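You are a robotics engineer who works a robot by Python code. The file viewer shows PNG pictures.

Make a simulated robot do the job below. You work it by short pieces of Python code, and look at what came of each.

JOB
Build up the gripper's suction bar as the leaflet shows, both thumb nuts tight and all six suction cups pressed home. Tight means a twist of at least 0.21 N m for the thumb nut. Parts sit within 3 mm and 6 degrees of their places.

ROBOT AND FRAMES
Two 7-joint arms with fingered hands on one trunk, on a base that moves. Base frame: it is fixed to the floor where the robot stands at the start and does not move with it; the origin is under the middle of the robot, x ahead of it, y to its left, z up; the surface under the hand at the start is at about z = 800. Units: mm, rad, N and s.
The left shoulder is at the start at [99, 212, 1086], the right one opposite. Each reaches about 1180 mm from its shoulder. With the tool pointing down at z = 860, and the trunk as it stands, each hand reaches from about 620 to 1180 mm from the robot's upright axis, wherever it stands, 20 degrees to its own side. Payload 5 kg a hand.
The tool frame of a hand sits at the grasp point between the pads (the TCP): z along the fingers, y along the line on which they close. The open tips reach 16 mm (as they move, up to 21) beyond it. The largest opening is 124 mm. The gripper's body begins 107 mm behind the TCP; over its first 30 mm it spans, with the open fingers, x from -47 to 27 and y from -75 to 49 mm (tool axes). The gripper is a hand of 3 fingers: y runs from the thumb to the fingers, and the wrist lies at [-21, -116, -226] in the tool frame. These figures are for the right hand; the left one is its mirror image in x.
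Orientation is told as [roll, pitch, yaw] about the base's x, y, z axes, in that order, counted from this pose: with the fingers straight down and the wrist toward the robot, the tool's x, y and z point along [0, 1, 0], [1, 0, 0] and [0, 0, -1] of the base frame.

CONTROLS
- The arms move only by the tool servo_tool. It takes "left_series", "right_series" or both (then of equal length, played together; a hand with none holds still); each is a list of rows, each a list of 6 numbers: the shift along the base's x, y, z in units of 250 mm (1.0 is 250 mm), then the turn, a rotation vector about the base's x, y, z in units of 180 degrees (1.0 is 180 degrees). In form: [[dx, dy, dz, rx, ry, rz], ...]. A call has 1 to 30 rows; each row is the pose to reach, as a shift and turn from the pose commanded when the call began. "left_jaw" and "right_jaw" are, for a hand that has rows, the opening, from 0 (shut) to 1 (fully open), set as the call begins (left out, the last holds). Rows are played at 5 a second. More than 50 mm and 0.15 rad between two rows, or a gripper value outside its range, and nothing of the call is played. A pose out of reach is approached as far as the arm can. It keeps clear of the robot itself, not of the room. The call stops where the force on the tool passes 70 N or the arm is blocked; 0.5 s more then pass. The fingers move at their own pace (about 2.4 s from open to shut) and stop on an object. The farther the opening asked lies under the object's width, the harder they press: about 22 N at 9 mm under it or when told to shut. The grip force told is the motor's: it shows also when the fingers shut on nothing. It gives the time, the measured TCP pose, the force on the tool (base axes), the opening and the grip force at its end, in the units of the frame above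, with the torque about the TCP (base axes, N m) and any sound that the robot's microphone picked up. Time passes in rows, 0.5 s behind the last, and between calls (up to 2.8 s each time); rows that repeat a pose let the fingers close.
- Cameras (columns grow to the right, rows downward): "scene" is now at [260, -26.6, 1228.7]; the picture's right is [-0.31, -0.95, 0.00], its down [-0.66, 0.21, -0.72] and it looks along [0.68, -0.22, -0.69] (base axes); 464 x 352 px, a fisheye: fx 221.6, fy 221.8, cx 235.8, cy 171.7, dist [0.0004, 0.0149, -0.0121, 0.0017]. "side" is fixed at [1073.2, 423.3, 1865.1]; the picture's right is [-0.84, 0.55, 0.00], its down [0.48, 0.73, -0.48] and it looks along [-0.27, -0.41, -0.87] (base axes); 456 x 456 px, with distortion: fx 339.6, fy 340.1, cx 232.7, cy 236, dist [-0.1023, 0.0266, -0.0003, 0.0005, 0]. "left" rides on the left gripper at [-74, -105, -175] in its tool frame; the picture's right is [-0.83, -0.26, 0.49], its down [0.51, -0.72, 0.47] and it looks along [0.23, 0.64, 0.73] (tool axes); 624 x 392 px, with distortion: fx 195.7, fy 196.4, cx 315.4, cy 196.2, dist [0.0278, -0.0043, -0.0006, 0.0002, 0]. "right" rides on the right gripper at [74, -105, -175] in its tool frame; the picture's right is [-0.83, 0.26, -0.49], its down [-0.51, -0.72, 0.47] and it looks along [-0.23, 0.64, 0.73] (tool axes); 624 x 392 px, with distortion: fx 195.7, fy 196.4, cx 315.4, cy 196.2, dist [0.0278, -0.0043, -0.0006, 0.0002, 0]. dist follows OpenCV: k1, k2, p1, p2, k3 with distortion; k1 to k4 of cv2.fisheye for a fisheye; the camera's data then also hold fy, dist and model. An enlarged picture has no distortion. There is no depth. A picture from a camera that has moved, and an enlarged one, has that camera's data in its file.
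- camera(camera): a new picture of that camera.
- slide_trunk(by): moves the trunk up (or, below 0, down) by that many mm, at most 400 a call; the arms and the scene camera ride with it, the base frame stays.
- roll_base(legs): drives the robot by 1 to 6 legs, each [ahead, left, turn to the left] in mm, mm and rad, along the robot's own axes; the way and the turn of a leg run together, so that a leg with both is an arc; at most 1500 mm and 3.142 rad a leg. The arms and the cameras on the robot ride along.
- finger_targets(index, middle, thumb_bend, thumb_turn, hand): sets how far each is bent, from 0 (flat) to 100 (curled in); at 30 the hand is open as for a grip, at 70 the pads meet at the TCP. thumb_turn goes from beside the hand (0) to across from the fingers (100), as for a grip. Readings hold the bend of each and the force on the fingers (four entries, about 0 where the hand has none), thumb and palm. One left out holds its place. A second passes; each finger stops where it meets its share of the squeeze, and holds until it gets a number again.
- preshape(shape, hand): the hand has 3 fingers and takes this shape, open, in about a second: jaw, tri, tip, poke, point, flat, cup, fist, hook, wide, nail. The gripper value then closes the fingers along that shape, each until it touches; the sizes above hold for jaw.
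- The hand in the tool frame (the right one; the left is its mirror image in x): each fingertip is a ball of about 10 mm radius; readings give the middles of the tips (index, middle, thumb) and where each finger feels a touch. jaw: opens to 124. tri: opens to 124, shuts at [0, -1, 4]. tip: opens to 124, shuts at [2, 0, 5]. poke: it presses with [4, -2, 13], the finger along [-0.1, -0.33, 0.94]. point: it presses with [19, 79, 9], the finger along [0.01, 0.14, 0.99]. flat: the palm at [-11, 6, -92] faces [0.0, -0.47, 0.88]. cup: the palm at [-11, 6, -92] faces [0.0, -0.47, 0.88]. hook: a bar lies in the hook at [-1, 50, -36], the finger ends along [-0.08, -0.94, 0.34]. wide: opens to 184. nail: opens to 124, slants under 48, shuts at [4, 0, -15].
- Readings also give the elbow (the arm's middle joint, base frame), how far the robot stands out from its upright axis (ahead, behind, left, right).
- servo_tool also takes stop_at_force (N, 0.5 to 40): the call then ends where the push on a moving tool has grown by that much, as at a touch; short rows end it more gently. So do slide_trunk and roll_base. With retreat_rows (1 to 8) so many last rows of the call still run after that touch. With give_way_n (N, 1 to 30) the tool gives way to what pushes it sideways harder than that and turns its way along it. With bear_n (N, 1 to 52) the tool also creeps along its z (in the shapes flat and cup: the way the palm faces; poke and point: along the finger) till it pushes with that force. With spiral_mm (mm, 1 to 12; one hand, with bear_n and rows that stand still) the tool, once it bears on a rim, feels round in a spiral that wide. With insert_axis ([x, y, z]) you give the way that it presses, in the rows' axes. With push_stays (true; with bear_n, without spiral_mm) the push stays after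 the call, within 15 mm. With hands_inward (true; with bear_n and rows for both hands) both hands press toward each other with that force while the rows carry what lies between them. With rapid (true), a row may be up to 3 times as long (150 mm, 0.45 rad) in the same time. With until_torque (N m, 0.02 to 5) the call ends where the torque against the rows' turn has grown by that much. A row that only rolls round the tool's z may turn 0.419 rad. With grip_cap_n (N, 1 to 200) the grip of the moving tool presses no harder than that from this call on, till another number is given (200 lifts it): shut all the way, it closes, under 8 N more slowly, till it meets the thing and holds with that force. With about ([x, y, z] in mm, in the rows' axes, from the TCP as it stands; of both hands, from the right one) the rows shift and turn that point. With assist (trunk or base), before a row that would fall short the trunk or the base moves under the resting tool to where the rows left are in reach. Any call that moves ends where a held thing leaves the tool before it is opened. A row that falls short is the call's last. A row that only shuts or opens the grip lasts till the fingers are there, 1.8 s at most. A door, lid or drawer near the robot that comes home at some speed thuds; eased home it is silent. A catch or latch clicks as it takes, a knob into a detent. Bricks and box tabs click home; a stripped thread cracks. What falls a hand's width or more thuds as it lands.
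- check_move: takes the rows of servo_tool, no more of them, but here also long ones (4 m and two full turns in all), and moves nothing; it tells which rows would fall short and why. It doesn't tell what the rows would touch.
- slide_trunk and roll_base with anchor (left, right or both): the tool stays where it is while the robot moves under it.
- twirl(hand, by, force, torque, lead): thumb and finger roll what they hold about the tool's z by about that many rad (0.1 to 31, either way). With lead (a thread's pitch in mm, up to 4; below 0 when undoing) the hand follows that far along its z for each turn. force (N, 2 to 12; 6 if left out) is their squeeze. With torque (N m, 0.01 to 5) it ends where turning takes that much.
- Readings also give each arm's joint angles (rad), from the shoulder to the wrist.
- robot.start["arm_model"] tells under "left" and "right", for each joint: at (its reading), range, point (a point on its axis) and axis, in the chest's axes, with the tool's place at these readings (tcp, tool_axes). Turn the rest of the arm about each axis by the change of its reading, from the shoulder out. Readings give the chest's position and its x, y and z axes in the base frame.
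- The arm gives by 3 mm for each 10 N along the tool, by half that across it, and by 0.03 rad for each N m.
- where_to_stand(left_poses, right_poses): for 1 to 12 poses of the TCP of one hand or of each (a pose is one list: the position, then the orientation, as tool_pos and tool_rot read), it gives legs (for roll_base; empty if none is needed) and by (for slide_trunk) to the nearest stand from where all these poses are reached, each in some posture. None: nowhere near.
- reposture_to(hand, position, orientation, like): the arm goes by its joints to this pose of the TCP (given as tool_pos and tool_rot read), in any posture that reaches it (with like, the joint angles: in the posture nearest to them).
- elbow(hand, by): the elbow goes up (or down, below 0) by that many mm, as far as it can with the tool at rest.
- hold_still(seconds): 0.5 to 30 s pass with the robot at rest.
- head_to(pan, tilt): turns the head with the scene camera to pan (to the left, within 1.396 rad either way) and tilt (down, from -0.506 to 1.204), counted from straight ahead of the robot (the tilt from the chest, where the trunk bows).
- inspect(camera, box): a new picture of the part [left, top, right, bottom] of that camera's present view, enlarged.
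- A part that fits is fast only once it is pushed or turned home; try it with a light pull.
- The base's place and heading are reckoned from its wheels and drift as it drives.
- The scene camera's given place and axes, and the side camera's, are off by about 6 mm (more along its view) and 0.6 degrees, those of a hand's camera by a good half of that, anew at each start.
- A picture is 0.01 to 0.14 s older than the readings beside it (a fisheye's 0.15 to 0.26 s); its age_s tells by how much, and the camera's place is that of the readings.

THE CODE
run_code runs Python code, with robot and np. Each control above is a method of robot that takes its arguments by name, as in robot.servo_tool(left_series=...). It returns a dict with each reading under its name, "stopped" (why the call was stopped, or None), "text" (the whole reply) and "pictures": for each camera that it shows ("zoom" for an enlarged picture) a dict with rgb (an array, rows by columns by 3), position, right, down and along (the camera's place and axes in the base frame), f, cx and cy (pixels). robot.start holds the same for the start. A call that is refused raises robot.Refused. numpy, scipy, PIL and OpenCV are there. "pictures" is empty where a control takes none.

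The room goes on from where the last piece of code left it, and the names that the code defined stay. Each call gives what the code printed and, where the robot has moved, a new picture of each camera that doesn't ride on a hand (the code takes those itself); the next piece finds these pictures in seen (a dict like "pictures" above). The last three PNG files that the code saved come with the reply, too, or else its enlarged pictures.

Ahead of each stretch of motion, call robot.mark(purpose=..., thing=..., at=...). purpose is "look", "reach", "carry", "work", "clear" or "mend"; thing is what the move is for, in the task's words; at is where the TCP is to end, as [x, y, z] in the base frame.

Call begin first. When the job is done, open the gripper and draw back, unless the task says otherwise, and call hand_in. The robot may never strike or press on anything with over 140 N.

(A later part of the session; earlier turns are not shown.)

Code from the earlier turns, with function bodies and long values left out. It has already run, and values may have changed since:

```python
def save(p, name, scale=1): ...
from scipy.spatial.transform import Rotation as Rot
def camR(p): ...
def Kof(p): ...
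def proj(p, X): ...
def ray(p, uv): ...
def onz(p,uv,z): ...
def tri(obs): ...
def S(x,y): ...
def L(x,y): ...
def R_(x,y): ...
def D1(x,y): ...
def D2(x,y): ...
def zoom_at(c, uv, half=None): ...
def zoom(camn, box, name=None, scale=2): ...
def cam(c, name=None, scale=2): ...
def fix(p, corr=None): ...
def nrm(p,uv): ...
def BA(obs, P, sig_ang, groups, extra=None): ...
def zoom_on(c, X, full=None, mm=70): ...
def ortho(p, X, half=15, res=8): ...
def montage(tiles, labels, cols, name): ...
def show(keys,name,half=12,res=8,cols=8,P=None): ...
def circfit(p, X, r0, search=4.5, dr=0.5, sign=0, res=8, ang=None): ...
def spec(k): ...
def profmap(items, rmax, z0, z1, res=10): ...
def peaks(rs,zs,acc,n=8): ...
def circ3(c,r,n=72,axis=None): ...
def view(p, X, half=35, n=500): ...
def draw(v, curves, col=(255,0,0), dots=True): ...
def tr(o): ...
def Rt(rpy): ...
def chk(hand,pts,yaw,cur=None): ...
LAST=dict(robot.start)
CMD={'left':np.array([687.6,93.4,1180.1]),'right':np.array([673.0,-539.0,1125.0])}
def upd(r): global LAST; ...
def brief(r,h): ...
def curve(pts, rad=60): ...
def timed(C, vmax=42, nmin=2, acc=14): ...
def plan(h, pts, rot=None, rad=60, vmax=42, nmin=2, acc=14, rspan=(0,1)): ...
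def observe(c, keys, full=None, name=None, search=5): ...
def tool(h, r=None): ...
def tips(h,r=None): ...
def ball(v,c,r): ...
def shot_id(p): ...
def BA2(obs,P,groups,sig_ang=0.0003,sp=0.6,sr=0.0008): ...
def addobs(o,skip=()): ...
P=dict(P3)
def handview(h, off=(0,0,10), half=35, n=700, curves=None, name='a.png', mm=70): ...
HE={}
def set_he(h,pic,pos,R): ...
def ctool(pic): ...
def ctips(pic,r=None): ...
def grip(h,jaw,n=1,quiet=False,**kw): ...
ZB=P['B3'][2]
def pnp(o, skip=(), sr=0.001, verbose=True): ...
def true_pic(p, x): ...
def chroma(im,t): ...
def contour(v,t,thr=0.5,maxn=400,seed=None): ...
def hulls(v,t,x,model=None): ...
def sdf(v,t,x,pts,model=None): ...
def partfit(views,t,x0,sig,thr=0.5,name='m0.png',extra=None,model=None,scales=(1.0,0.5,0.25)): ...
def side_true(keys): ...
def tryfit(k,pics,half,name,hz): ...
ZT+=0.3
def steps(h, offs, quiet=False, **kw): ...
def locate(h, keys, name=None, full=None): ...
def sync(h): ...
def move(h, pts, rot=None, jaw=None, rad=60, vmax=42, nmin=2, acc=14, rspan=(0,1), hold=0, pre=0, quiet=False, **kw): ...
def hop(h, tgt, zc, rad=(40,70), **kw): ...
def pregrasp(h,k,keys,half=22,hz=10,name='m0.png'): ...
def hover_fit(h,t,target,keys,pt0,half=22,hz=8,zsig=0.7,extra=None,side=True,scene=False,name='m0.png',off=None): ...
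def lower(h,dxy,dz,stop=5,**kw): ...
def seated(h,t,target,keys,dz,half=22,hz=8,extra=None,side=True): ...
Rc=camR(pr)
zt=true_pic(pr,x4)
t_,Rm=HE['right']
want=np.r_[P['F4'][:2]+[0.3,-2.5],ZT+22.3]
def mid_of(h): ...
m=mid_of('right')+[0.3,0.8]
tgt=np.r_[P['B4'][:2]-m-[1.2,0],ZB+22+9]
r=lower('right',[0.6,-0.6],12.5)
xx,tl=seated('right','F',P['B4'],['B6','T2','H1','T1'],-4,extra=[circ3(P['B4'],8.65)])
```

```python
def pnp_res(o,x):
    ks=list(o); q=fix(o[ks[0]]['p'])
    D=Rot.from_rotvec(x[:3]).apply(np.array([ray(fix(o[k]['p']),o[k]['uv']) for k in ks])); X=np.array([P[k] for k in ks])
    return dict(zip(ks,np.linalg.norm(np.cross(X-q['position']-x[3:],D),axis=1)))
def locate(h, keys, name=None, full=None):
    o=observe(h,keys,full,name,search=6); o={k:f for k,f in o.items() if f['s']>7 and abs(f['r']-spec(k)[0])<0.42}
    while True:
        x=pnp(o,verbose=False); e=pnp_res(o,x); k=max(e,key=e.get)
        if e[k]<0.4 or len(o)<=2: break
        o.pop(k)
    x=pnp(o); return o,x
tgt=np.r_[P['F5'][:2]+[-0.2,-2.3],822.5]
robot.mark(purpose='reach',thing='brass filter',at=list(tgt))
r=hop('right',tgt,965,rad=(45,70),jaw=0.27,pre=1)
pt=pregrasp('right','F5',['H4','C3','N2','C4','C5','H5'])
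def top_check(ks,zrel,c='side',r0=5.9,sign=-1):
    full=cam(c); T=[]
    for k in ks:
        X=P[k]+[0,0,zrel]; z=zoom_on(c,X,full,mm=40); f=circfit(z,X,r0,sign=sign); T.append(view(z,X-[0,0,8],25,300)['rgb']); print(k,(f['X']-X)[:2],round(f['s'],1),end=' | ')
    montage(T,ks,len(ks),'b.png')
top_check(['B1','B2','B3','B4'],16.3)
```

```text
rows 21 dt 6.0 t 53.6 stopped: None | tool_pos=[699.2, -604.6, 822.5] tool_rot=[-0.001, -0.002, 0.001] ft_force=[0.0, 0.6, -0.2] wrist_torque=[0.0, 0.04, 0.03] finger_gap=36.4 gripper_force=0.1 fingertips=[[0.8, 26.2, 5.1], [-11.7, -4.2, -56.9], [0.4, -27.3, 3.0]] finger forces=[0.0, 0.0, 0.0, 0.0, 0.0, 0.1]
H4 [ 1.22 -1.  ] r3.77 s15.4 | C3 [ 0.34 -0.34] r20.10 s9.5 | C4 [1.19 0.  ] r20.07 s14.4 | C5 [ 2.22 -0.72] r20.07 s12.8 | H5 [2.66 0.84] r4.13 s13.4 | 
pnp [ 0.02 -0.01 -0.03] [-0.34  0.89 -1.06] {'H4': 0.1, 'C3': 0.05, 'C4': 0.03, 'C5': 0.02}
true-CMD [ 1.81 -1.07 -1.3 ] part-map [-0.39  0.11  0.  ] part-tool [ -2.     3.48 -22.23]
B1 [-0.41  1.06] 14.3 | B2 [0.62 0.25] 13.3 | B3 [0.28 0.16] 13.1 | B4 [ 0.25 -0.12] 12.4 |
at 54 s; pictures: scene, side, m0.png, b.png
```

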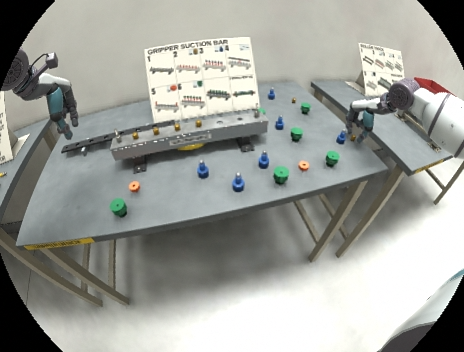

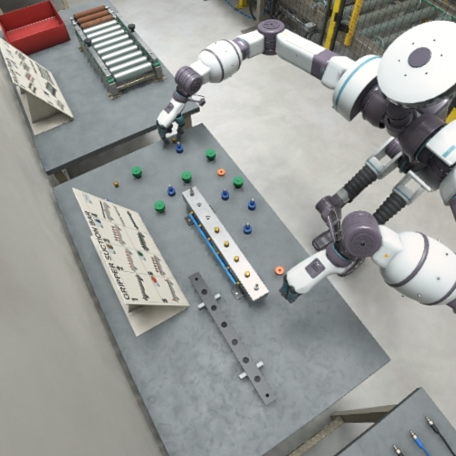

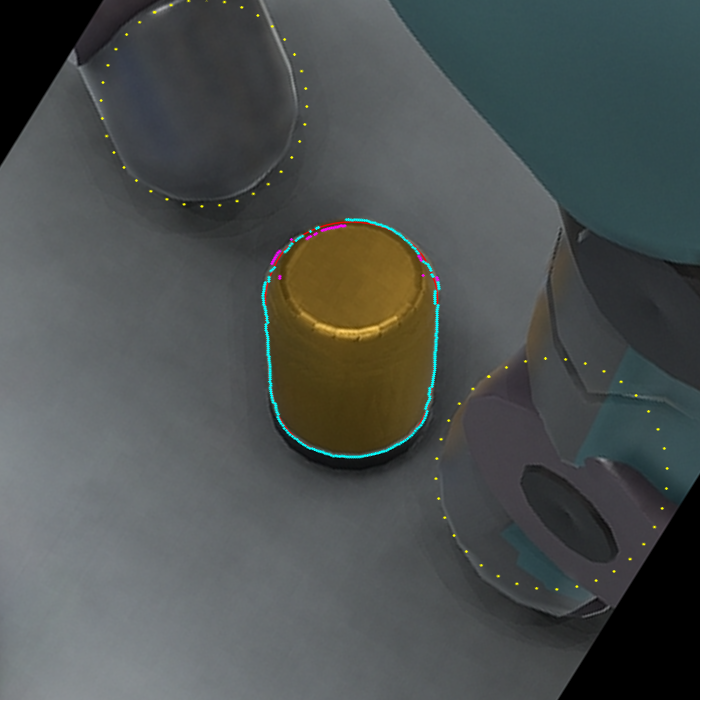

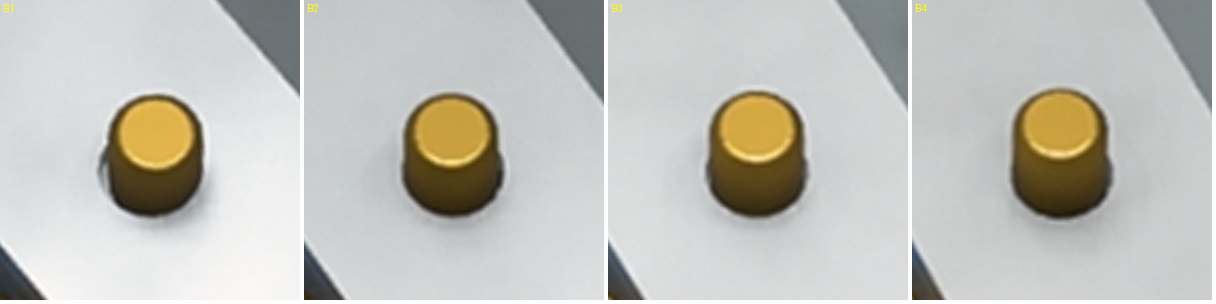

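```python
def grip_trim(h,d,cap=12,n=5,jaw=0.0):
    d=np.r_[d,0][:3]
    return steps(h,[d]*n,**{h+'_jaw':jaw},grip_cap_n=cap)
r=grip_trim('right',[-0.6,1.1])
assert 9<r['right_finger_gap']<16 and r['right_gripper_force']>8
m=mid_of('right')+[0.2,0.7]
tgt=np.r_[P['B5'][:2]-m-[0.8,0.5],ZB+23+8]
robot.mark(purpose='carry',thing='brass filter',at=list(tgt-[0,0,12]))
r=hop('right',tgt,968,rad=(70,45))
xx,tl=hover_fit('right','F',P['B5'],['B6','T2','H1','H2','H3','T1','C6'],np.r_[mid_of('right')+[0.2,0.7],-22.2],extra=[circ3(P['B5'],8.65)])
```

```text
t 55.1 stopped: None | tool_pos=[698.7, -603.2, 824.4] tool_rot=[-0.001, -0.002, 0.001] ft_force=[0.2, 0.4, 0.3] wrist_torque=[-0.02, -0.01, -0.01] finger_gap=12.9 gripper_force=10.7 fingertips=[[3.0, 15.0, 4.4], [-11.7, -4.2, -56.9], [0.3, -18.7, 3.6]] finger forces=[1.3, 0.0, 0.1, 0.1, 1.2, 0.1]
   mean [0.13, 0.18, -0.07] touch [[2.1, 7.1, 4.8], None, [0.7, -8.7, 3.1]] cmd [ 698.59 -604.01  822.5 ]
rows 18 dt 4.0 t 59.1 stopped: None | tool_pos=[799.8, -145.6, 914.7] tool_rot=[-0.001, -0.002, 0.001] ft_force=[-1.1, -0.1, 0.4] wrist_torque=[0.0, 0.04, -0.01] finger_gap=12.1 gripper_force=11.9 fingertips=[[2.8, 13.7, 5.4], [-11.9, -3.8, -70.9], [0.3, -17.5, 2.4]] finger forces=[10.3, 0.0, 0.1, 0.0, 10.3, 0.1]
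B6 [-5.91 -4.28] r8.82 s3.3 | T2 [ 0.22 -1.06] r2.97 s9.1 | H1 [-0.41 -0.56] r3.53 s20.0 | C6 [-5.97  4.75] r19.47 s1.8 | 
pnp [ 0.01 -0.01 -0.04] [ 0.27  0.5  -0.53] {'T2': 0.07, 'H1': 0.07}
true-CMD [ 0.23  1.07 -0.94] part-target [-0.23  0.48  7.21] tilt [-0.51  1.32] part-tool [ -1.31   2.26 -22.86]
at 59 s; pictures: scene, side, m0.png
```

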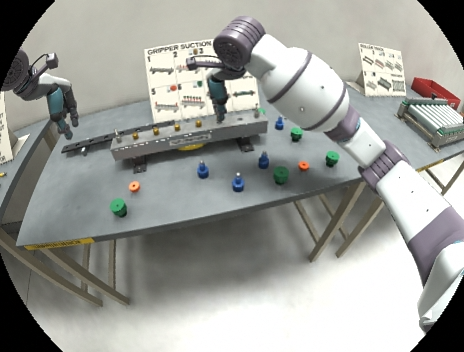

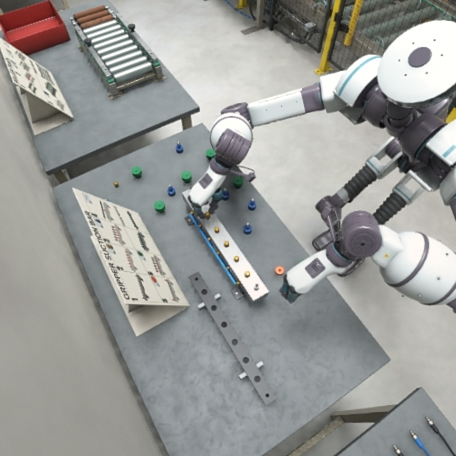

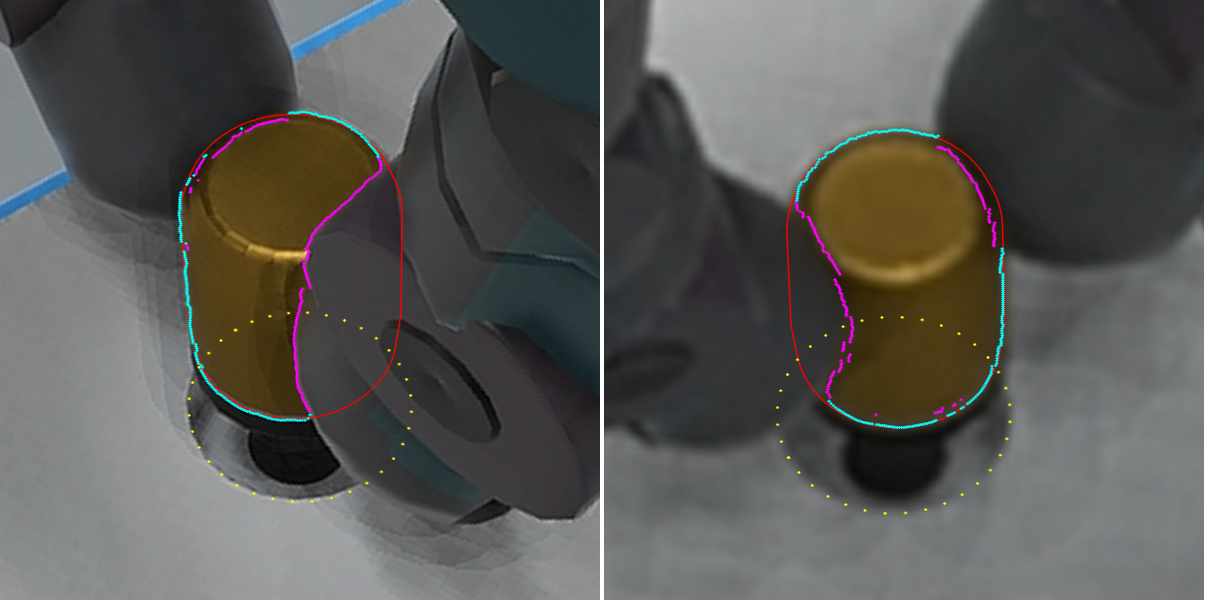

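```python
r=lower('right',[0.2,-0.45],11.6)
xx,tl=seated('right','F',P['B5'],['T2','H1','H2'],-4,extra=[circ3(P['B5'],8.65)])
assert xx[2]-ZB<-2.5 and np.linalg.norm((xx[:3]-P['B5'])[:2])<1.2
tgt=np.r_[P['F6'][:2]+[-0.3,-1.5],822.8]
robot.mark(purpose='reach',thing='brass filter',at=list(tgt))
r=hop('right',tgt,965,rad=(40,70),jaw=0.27,pre=1)
pt=pregrasp('right','F6',['H6','C5','C6','H5','C4'],name='a.png')
```

```text
t 60.4 stopped: None | tool_pos=[800.6, -147.1, 902.2] tool_rot=[-0.001, -0.002, 0.001] ft_force=[0.0, 0.3, -0.3] wrist_torque=[-0.01, 0.01, -0.01] finger_gap=12.1 gripper_force=11.7 fingertips=[[2.8, 13.7, 5.4], [-11.9, -3.8, -70.9], [1.0, -16.6, 3.1]] finger forces=[10.3, 0.1, 0.0, 0.0, 10.3, 0.0]
   mean None touch [[1.9, 5.9, 4.9], None, [0.8, -9.3, 3.5]] cmd [ 801.19 -147.09  902.85]
T2 [0.5 0.5] r2.94 s9.2 | H1 [ 0.47 -0.28] r3.53 s19.8 | 
pnp [ 0.01 -0.02 -0.05] [-0.59  0.19  0.44] {'T2': 0.09, 'H1': 0.09}
true-CMD [ 0.31  0.74 -0.79] part-target [ 0.09 -0.05 -4.37] tilt [0.58 1.38] part-tool [ -1.28   2.52 -22.98]
rows 18 dt 5.1 t 65.5 stopped: None | tool_pos=[1005.3, -521.5, 823.1] tool_rot=[-0.001, -0.002, 0.001] ft_force=[0.3, -0.1, 0.7] wrist_torque=[-0.01, -0.01, -0.02] finger_gap=32.4 gripper_force=0.1 fingertips=[[1.7, 25.7, 5.3], [-12.0, -5.0, -57.4], [0.2, -27.4, 2.6]] finger forces=[0.1, 0.0, 0.1, 0.0, 0.0, 0.0]
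H6 [ 0.19 -0.84] r3.89 s11.8 | C5 [-0.34 -1.16] r20.04 s10.8 | 
pnp [ 0.   -0.   -0.01] [ 0.38  0.88 -0.53] {'H6': 0.02, 'C5': 0.02}
true-CMD [ 1.91 -0.43 -1.44] part-map [-0.51  0.25  0.  ] part-tool [ -2.12   2.18 -22.39]
at 66 s; pictures: scene, side, m0.png, a.png
```

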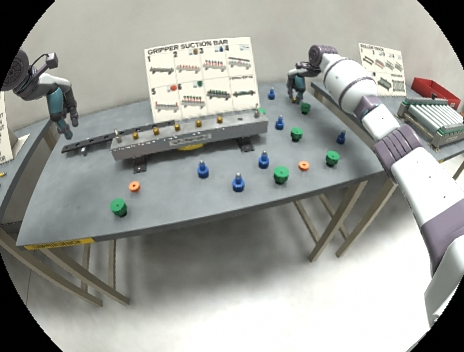

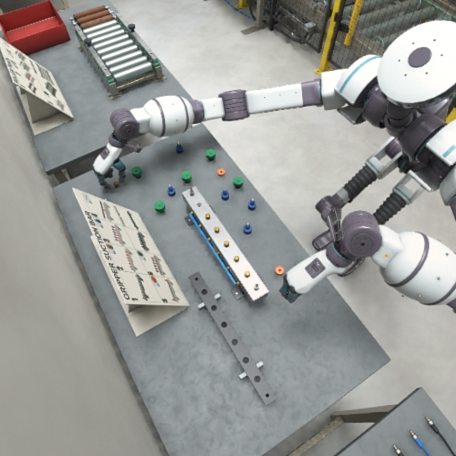

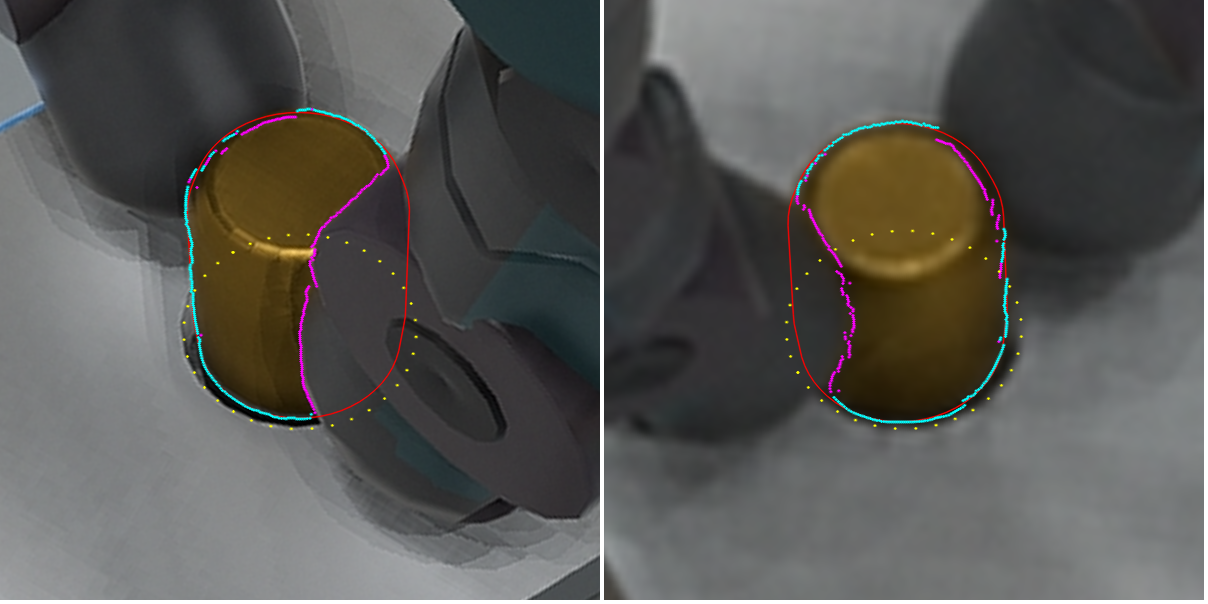

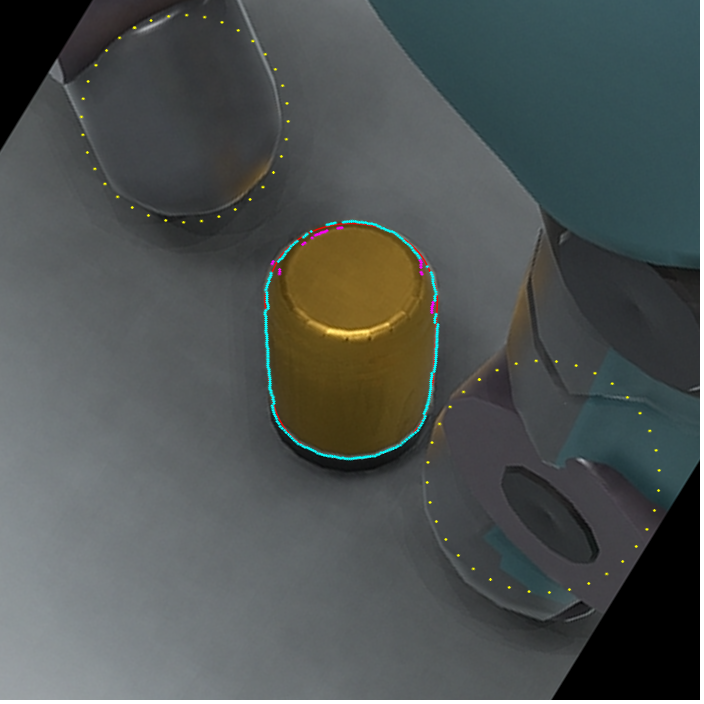

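```python
r=grip('right',0.0,grip_cap_n=12)
assert 9<r['right_finger_gap']<16 and r['right_gripper_force']>8
m=mid_of('right')+[0.4,0.7]
tgt=np.r_[P['B6'][:2]-m-[0.5,0.7],ZB+23+8]
robot.mark(purpose='carry',thing='brass filter',at=list(tgt-[0,0,12]))
r=hop('right',tgt,970,rad=(70,32))
xx,tl=hover_fit('right','F',P['B6'],['H1','H2','H3','H5','C4','C6'],np.r_[mid_of('right')+[0.4,0.7],-22.6],extra=[circ3(P['B6'],8.65)])
```

```text
t 67.2 stopped: None | tool_pos=[1005.2, -521.3, 823.0] tool_rot=[-0.001, -0.002, 0.001] ft_force=[0.4, -0.2, -0.4] wrist_torque=[-0.04, -0.01, 0.01] finger_gap=12.1 gripper_force=12.3 fingertips=[[3.2, 12.3, 4.4], [-12.2, -4.5, -63.9], [0.1, -18.9, 3.7]] finger forces=[10.2, 0.1, 0.1, 0.0, 10.2, 0.0]
rows 16 dt 3.6 t 70.8 stopped: None | tool_pos=[801.3, -207.9, 915.3] tool_rot=[-0.001, -0.003, 0.001] ft_force=[-0.6, -0.4, -0.5] wrist_torque=[0.0, 0.0, 0.0] finger_gap=11.3 gripper_force=11.8 fingertips=[[3.2, 12.3, 4.4], [-12.3, -2.9, -70.8], [0.9, -19.4, 3.1]] finger forces=[10.9, 0.0, 0.0, 0.1, 10.9, 0.0]
H1 [ 1.72 -1.81] r3.59 s19.2 | H5 [ 2.28 -2.34] r3.89 s11.6 | C4 [ 2.12 -2.44] r19.98 s13.4 | C6 [-0.97 -4.38] r20.37 s1.0 | 
pnp [ 0.01  0.01 -0.04] [-1.78  1.86 -0.48] {'H1': 0.04, 'H5': 0.02, 'C4': 0.03}
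true-CMD [ 1.19  1.04 -0.6 ] part-target [-0.12  0.2   8.19] tilt [-0.61  2.86] part-tool [ -3.71   2.21 -22.2 ]
at 71 s; pictures: scene, side, m0.png
```

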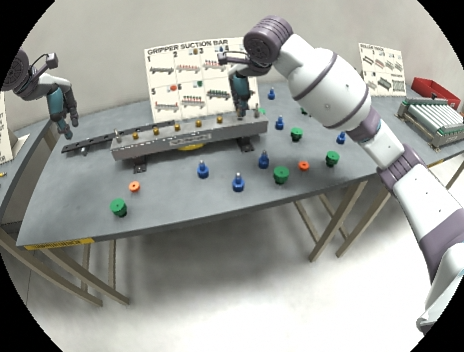

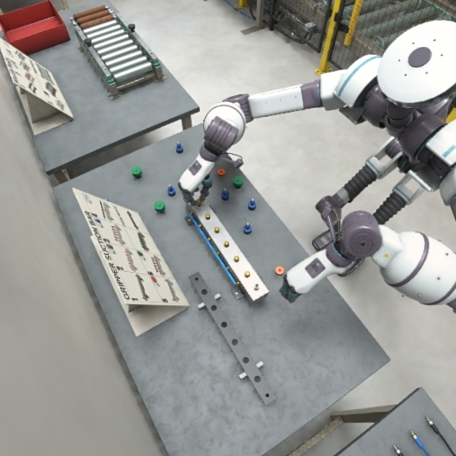

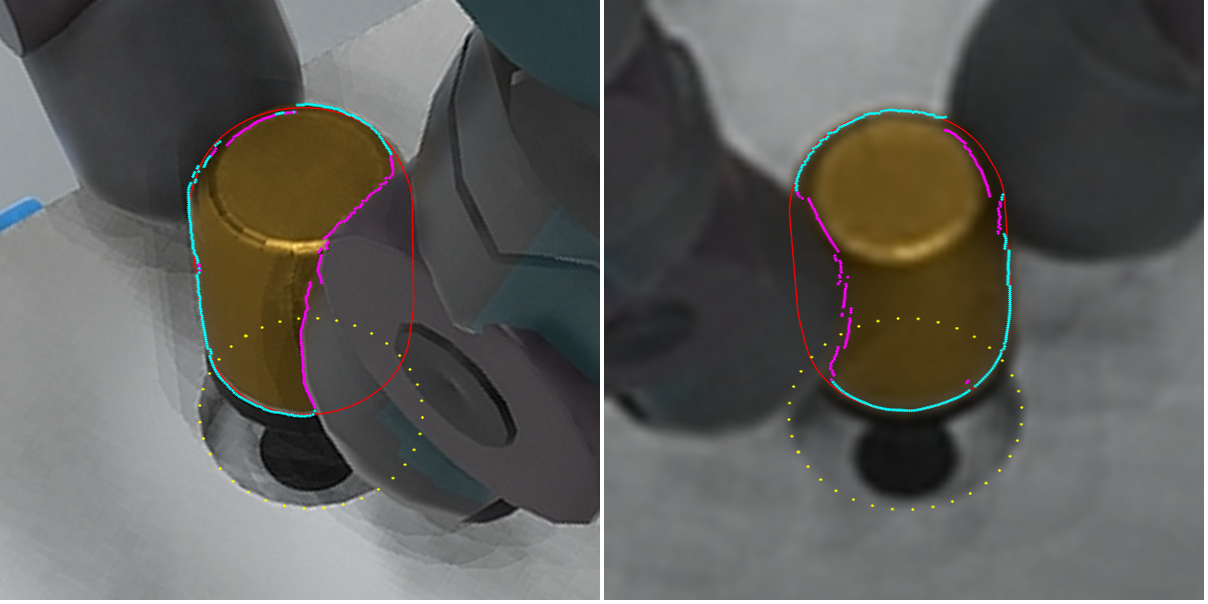

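```python
r=lower('right',[0.1,-0.2],12.4)
xx,tl=seated('right','F',P['B6'],['H1','H5','C4'],-4,extra=[circ3(P['B6'],8.65)])
assert xx[2]-ZB<-2.5 and np.linalg.norm((xx[:3]-P['B6'])[:2])<1.2
tgt=np.r_[P['H3'][:2]+[0.3,-2.5],ZT+40.7]
robot.mark(purpose='reach',thing='blue holder',at=list(tgt))
r=hop('right',tgt,945,rad=(30,50),jaw=0.25,pre=1)
pt=pregrasp('right','H3',['H1','H2','N1','C1','C2'],half=30,hz=25,name='a.png')
top_check(['B1','B2','B3','B4','B5','B6'],16.3)
```

```text
t 72.2 stopped: None | tool_pos=[800.0, -209.2, 902.1] tool_rot=[-0.001, -0.002, 0.001] ft_force=[0.1, 0.2, -0.6] wrist_torque=[0.0, -0.01, -0.02] finger_gap=9.8 gripper_force=11.4 fingertips=[[3.2, 12.3, 4.4], [-12.3, -2.9, -70.8], [0.9, -19.4, 3.1]] finger forces=[11.0, 0.0, 0.0, 0.0, 10.6, 0.0]
   mean None touch [[2.0, 6.1, 6.0], None, [1.2, -10.1, 3.3]] cmd [ 800.85 -209.18  902.05]
H1 [ 0.16 -1.53] r3.59 s19.1 | H5 [ 0.28 -1.5 ] r3.86 s11.4 | C4 [ 0.34 -1.72] r19.95 s13.6 | 
pnp [ 0.01 -0.01 -0.02] [-0.22  1.5  -0.07] {'H1': 0.01, 'H5': 0.06, 'C4': 0.07}
true-CMD [ 0.96  0.62 -1.05] part-target [-0.11 -0.4  -4.86] tilt [-0.29  2.02] part-tool [ -3.57   2.22 -22.41]
rows 10 dt 3.4 t 75.6 stopped: None | tool_pos=[673.6, -238.5, 839.7] tool_rot=[-0.001, -0.002, 0.001] ft_force=[-0.4, 1.0, 0.6] wrist_torque=[0.03, 0.0, 0.0] finger_gap=33.5 gripper_force=0.0 fingertips=[[1.1, 25.6, 4.6], [-12.9, -3.8, -56.9], [0.0, -27.9, 2.7]] finger forces=[0.1, 0.0, 0.2, 0.0, 0.1, 0.0]
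H1 [ 1.06 -0.5 ] r3.80 s13.9 | H2 [ 1.03 -0.78] r3.65 s18.2 | C1 [6.25 6.25] r19.38 s0.0 | C2 [ 1.12 -0.91] r20.01 s13.0 | 
pnp [ 0.    0.   -0.03] [-0.96  0.76 -0.27] {'H1': 0.07, 'H2': 0.06, 'C2': 0.05}
true-CMD [ 0.93 -0.32 -1.41] part-map [-0.27  0.3   0.  ] part-tool [ -1.49   3.12 -39.29]
B1 [-0.41  1.09] 14.3 | B2 [0.62 0.25] 13.3 | B3 [0.28 0.16] 13.1 | B4 [ 0.25 -0.12] 12.4 | B5 [0.34 0.09] 11.7 | B6 [0.   0.28] 11.1 |
at 76 s; pictures: scene, side, m0.png, a.png, b.png
```

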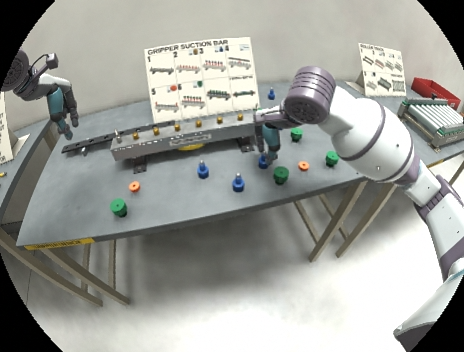

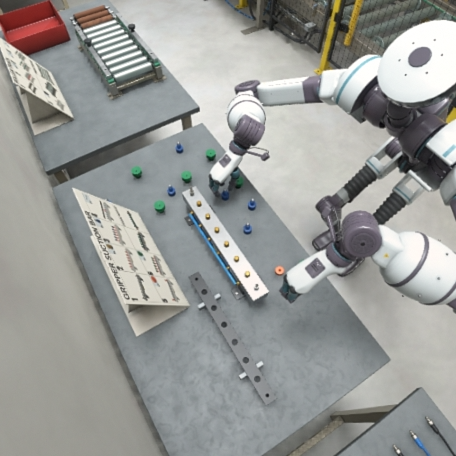

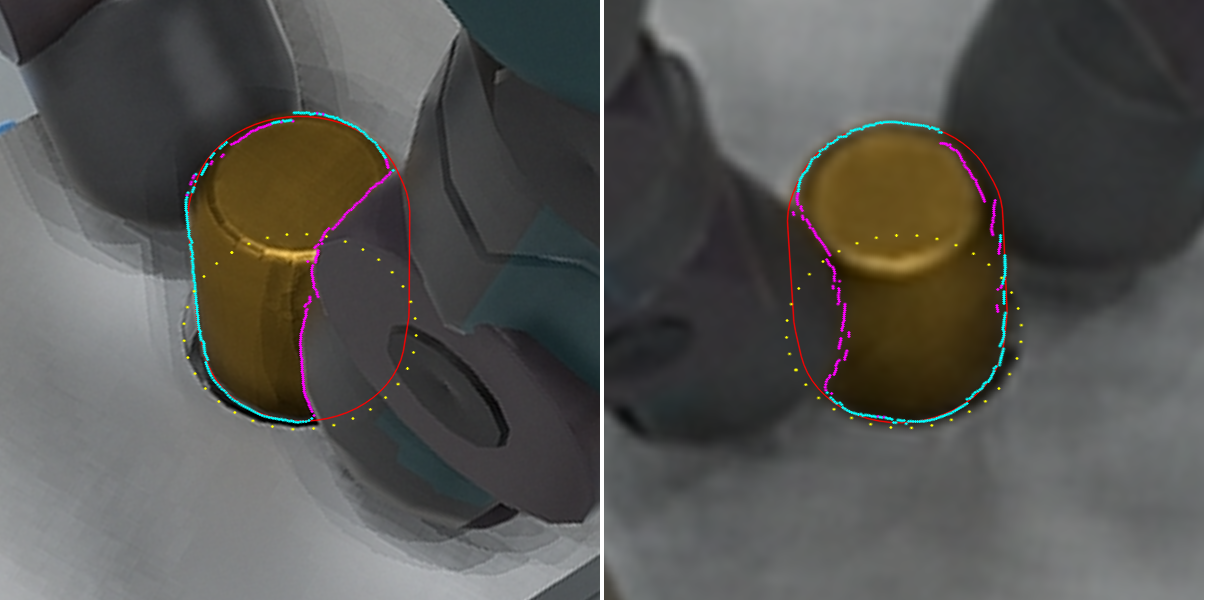

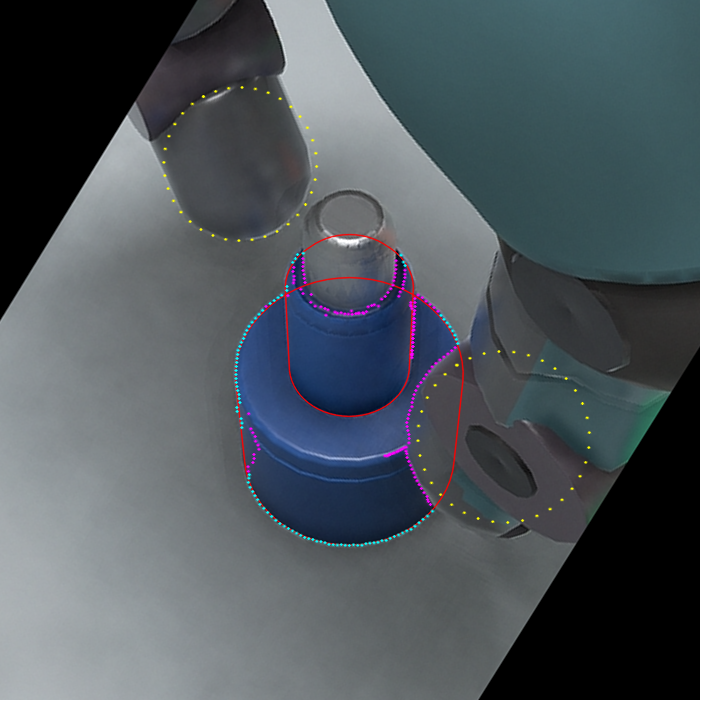

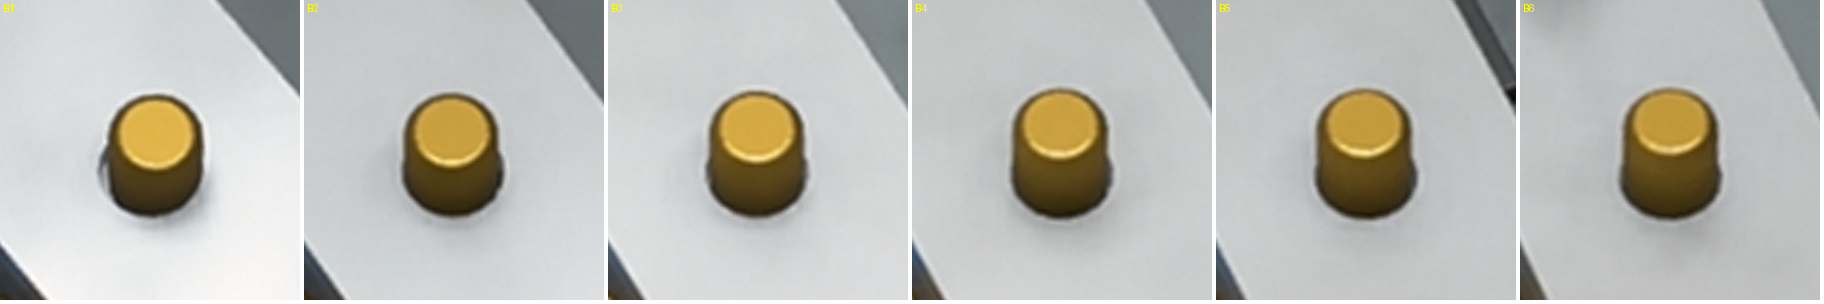

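```python
_spec0=spec
def spec(k):
    if k[0]=='G': return 6.05,-1
    if k[0]=='K': return 3.7,-1
    return _spec0(k)
for i in range(1,7): P['G%d'%i]=P['B%d'%i]+[0,0,15.9]
og=observe('side',['G%d'%i for i in range(1,7)])
for k,f in og.items(): P[k]=f['X']
r=grip_trim('right',[0,0.7],cap=14,n=7)
assert 9<r['right_finger_gap']<17 and r['right_gripper_force']>8
m=mid_of('right')+[0.0,0.7]
tgt=np.r_[P['B3'][:2]-m-[0.7,0.8],ZB+24+39.3+0.8]
robot.mark(purpose='carry',thing='blue holder',at=list(tgt-[0,0,24]))
r=hop('right',tgt,965,rad=(75,25))
xx,tl=hover_fit('right','H',P['B3'],['G1','G2','G5','G6','T1','T2','H1','N1'],np.r_[mid_of('right')+[0,0.7],-39.3],half=36,hz=18,extra=[circ3(P['G3'],6.05),circ3(P['B3'],8.65)])
```

```text
G1 [-0.53  0.91] r6.15 s14.3 | G2 [0.5  0.06] r6.18 s13.4 | G3 [ 0.16 -0.06] r6.18 s13.2 | G4 [ 0.09 -0.34] r6.18 s12.4 | G5 [ 0.19 -0.16] r6.18 s11.7 | G6 [-0.12  0.  ] r6.15 s11.0 | 
t 78.4 stopped: None | tool_pos=[673.1, -237.3, 839.2] tool_rot=[-0.001, -0.002, 0.001] ft_force=[0.4, -0.6, -0.2] wrist_torque=[-0.04, 0.0, 0.0] finger_gap=11.9 gripper_force=14.1 fingertips=[[4.1, 13.4, 5.3], [-13.4, -3.1, -71.1], [-0.2, -17.0, 3.2]] finger forces=[11.4, 0.0, 0.1, 0.1, 11.4, 0.0]
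   mean [0.25, -0.01, -0.13] touch [[3.6, 5.5, 4.8], None, [1.5, -8.7, 3.7]] cmd [ 673.09 -237.48  839.66]
rows 12 dt 2.9 t 81.3 stopped: None | tool_pos=[804.3, -23.9, 948.9] tool_rot=[-0.001, -0.002, 0.001] ft_force=[-0.6, 0.3, 0.0] wrist_torque=[0.01, 0.0, -0.01] finger_gap=11.2 gripper_force=14.3 fingertips=[[4.1, 13.4, 5.3], [-13.4, -3.1, -71.1], [1.1, -17.6, 2.9]] finger forces=[11.9, 0.0, 0.0, 0.0, 11.9, 0.0]
G1 [ 0.94 -3.09] r6.00 s15.2 | G2 [ 1.03 -3.  ] r5.94 s15.9 | G5 [ 1.12 -3.25] r6.21 s11.1 | G6 [ 1.22 -3.06] r6.27 s9.6 | T1 [ 1.19 -2.72] r2.94 s10.6 | T2 [ 1.5  -2.53] r2.91 s7.6 | H1 [ 1.16 -3.41] r3.47 s15.5 | N1 [ 0.5  -2.72] r4.40 s15.8 | 
pnp [-0.08 -0.06 -0.08] [-1.12  3.48 -0.46] {'G1': 0.18, 'G2': 0.05, 'G5': 0.17, 'G6': 0.07, 'T1': 0.12, 'T2': 0.33, 'H1': 0.2, 'N1': 0.27}
true-CMD [ 0.41  0.98 -0.8 ] part-target [-0.77  1.02 23.52] tilt [1.26 2.43] part-tool [ -2.28   3.49 -39.77]
at 81 s; pictures: scene, side, m0.png
```

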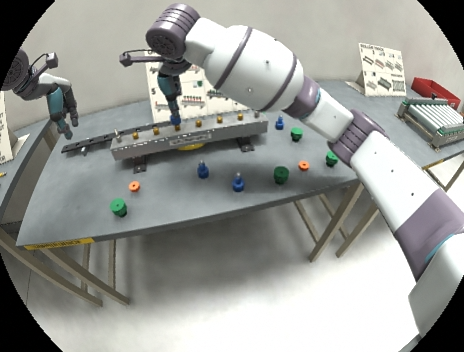

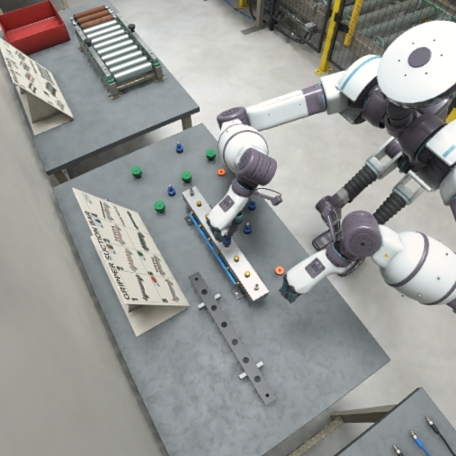

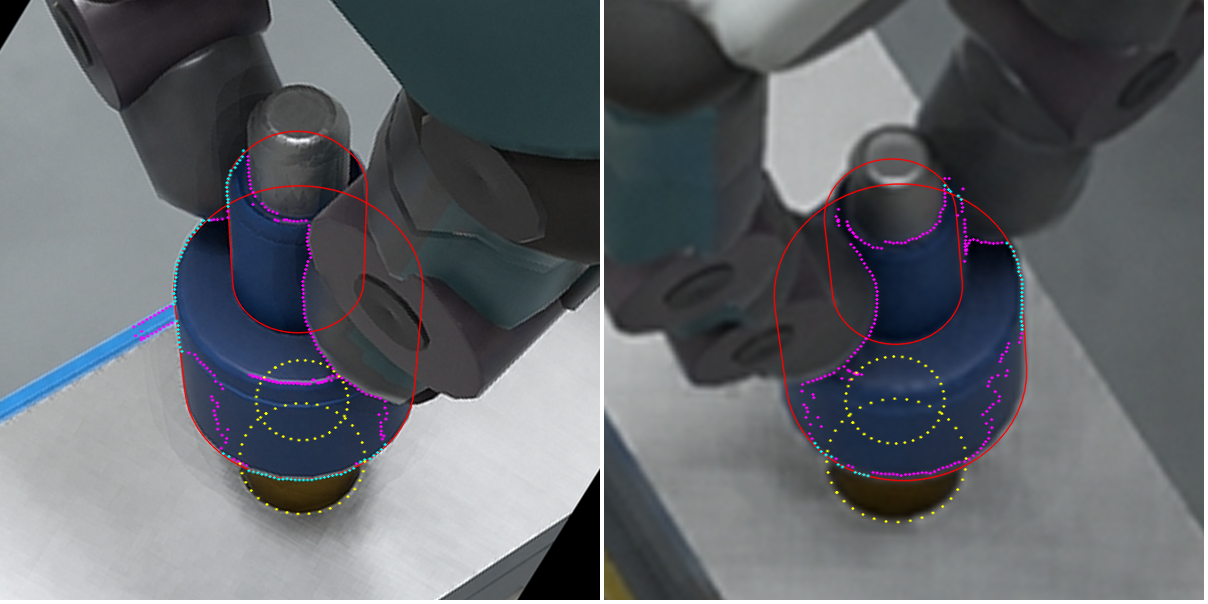

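```python
THR={'F':0.45,'H':0.25,'C':0.3,'N':0.4}
def locate(h, keys, name=None, full=None, smin=7):
    o=observe(h,keys,full,name,search=6); o={k:f for k,f in o.items() if f['s']>smin and abs(f['r']-spec(k)[0])<0.42}
    while True:
        x=pnp(o,verbose=False,sr=SR[h]); e=pnp_res(o,x); k=max(e,key=e.get)
        if e[k]<0.4 or len(o)<=2: break
        o.pop(k)
    x=pnp(o,sr=SR[h]); return o,x
SR={'left':0.001,'right':0.0015,'scene':0.0007,'side':0.0002}
def get_views(h,keys,Xc_fn,half,side=True,scene=None):
    full=cam(h); o,x=locate(h,keys,full=full)
    tl=ctool(true_pic(full,x))[0]; Xc=Xc_fn(tl)
    z=true_pic(zoom_on(h,Xc,full,mm=2*half+16),x); vs=[view(z,Xc,half,560)]
    if side: vs.append(view(zoom_on('side',Xc,cam('side'),mm=2*half+16),Xc,half,560))
    if scene:
        fs=cam('scene'); os_,xs=locate('scene',scene,full=fs,smin=6)
        vs.append(view(true_pic(zoom_on('scene',Xc,fs,mm=2*half+16),xs),Xc,half,560))
    return vs,tl
def hover_fit(h,t,target,keys,pt0,half=22,hz=8,zsig=0.7,extra=None,side=True,scene=None,name='m0.png'):
    global VS
    VS,tl=get_views(h,keys,lambda tl:tl+pt0+[0,0,hz],half,side,scene)
    x0=np.r_[tl+pt0,0,0]
    if t=='N': x0=np.r_[x0,0]
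    xx,_=partfit(VS,t,x0,[3,3,zsig,.05,.05,5][:len(x0)],extra=extra,name=name,thr=THR[t])
    print('true-CMD',tl-CMD[h],'part-target',xx[:3]-target,'tilt',np.degrees(xx[3:]),'part-tool',xx[:3]-tl)
    return xx,tl
xx,tl=hover_fit('right','H',P['B3'],['G1','G2','G5','G6','T1','H1'],np.r_[mid_of('right')+[0,0.7],-39.5],half=36,hz=18,extra=[circ3(P['G3'],6.05),circ3(P['B3'],8.65)],scene=['C1','N1','H1','H2','C2','N2'])
```

```text
G1 [ 0.91 -3.12] r6.03 s15.6 | G2 [ 1.03 -3.  ] r5.94 s16.1 | G5 [ 1.12 -3.28] r6.21 s11.0 | G6 [ 1.22 -3.06] r6.27 s9.6 | T1 [ 1.19 -2.72] r2.94 s10.6 | H1 [ 1.16 -3.41] r3.47 s15.5 | 
pnp [-0.03 -0.   -0.05] [-0.95  3.3  -0.29] {'G1': 0.16, 'G2': 0.09, 'G5': 0.1, 'G6': 0.11, 'T1': 0.19, 'H1': 0.19}
C1 [0.5 0. ] r20.01 s8.2 | N1 [ 0.09 -0.19] r4.25 s14.4 | H1 [ 0.09 -0.38] r3.77 s8.9 | H2 [ 0.53 -0.47] r4.07 s9.6 | C2 [ 0.03 -0.12] r20.13 s8.6 | N2 [ 0.44 -0.41] r4.25 s14.2 | 
pnp [-0.01 -0.01 -0.01] [-0.2   0.38 -0.25] {'C1': 0.18, 'N1': 0.14, 'H1': 0.18, 'H2': 0.21, 'C2': 0.23, 'N2': 0.13}
true-CMD [ 0.46  0.99 -0.79] part-target [-0.4   0.85 23.91] tilt [1.29 1.52] part-tool [ -1.96   3.3  -39.4 ]
at 81 s; pictures: m0.png
```

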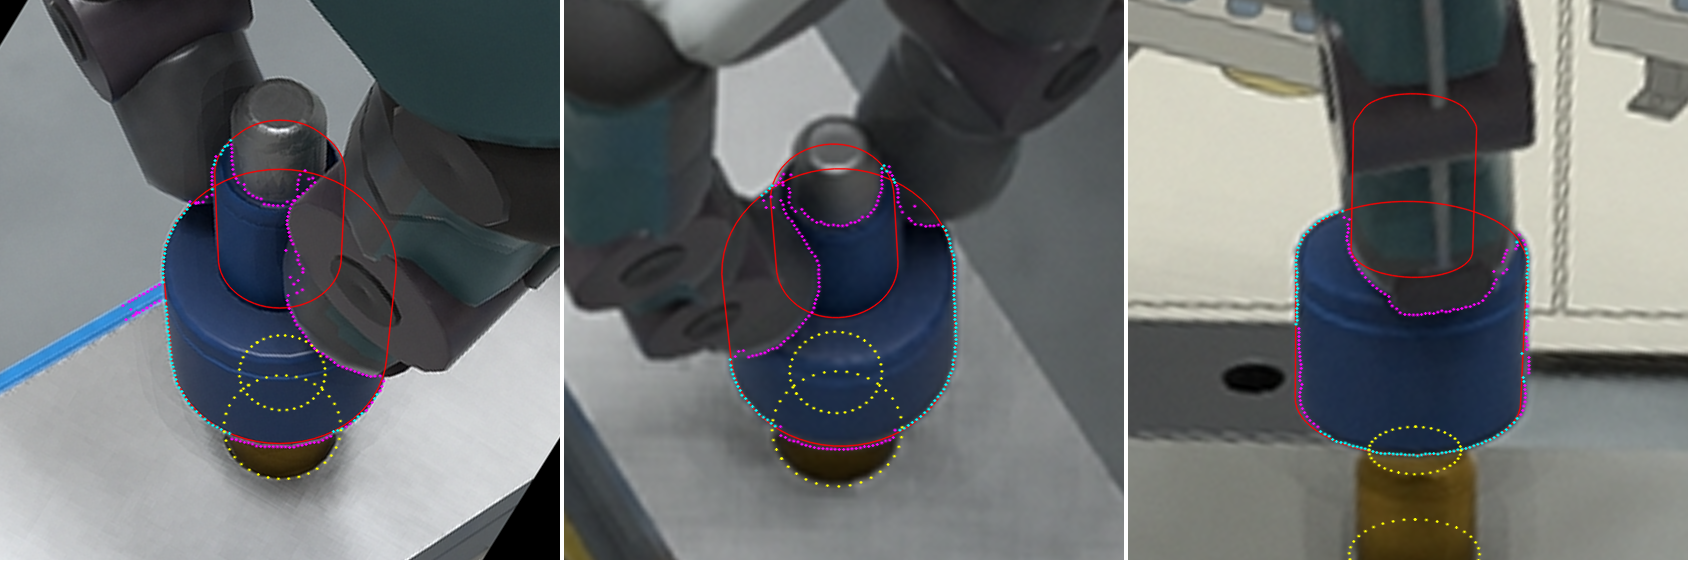

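```python
def seated(h,t,target,keys,dz,half=22,hz=8,extra=None,side=True,scene=None,name='m0.png'):
    global VS
    x0=np.r_[target+[0,0,dz],0,0]
    VS,tl=get_views(h,keys,lambda tl:x0[:3]+[0,0,hz],half,side,scene)
    if t=='N': x0=np.r_[x0,0]
    xx,_=partfit(VS,t,x0,[.8,.8,3,.05,.05,5][:len(x0)],extra=extra,thr=THR[t],name=name)
    print('true-CMD',tl-CMD[h],'part-target',xx[:3]-target,'tilt',np.degrees(xx[3:]),'part-tool',xx[:3]-tl)
    return xx,tl
r=lower('right',[0.4,-0.7],23.8)
xx,tl=seated('right','H',P['B3'],['G1','G2','G5','G6','T1','H1'],0,half=36,hz=18,scene=['C1','N1','H1','H2','C2','N2'])
```

```text
t 83.3 stopped: None | tool_pos=[804.6, -23.2, 925.4] tool_rot=[-0.001, -0.003, 0.001] ft_force=[-0.6, 0.4, 2.8] wrist_torque=[0.0, 0.0, -0.01] finger_gap=11.1 gripper_force=14.2 fingertips=[[3.6, 14.5, 5.8], [-13.4, -3.1, -71.1], [2.2, -17.6, 2.9]] finger forces=[12.3, 0.0, 0.1, 0.0, 13.0, 0.0]
   mean None touch [[1.7, 7.4, 5.3], None, [2.5, -8.8, 3.8]] cmd [805.3  -23.72 923.75]
G1 [ 1.12 -2.19] r6.03 s14.7 | G2 [ 1.16 -1.91] r5.94 s15.6 | G5 [ 1.09 -1.97] r6.21 s9.9 | G6 [ 0.97 -1.75] r6.33 s8.3 | T1 [ 1.38 -1.97] r2.94 s9.7 | H1 [ 1.38 -1.97] r3.50 s13.3 | 
pnp [-0.01  0.02  0.03] [-1.19  2.04  0.13] {'G1': 0.15, 'G2': 0.13, 'G5': 0.06, 'G6': 0.09, 'T1': 0.13, 'H1': 0.16}
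C1 [0.28 0.34] r19.98 s8.2 | N1 [ 0.   -0.06] r4.25 s14.3 | H1 [ 0.   -0.16] r3.77 s8.7 | H2 [ 0.59 -0.31] r4.10 s9.5 | C2 [-0.03  0.09] r20.16 s8.5 | N2 [ 0.44 -0.25] r4.25 s14.2 | 
pnp [-0.   -0.01 -0.01] [-0.08  0.16 -0.3 ] {'C1': 0.24, 'N1': 0.15, 'H1': 0.2, 'H2': 0.3, 'C2': 0.26, 'N2': 0.14}
true-CMD [ 0.48  1.27 -0.02] part-target [-0.36 -0.62  0.74] tilt [-0.8   3.03] part-tool [ -2.34   2.26 -39.54]
at 83 s; pictures: scene, side, m0.png
```

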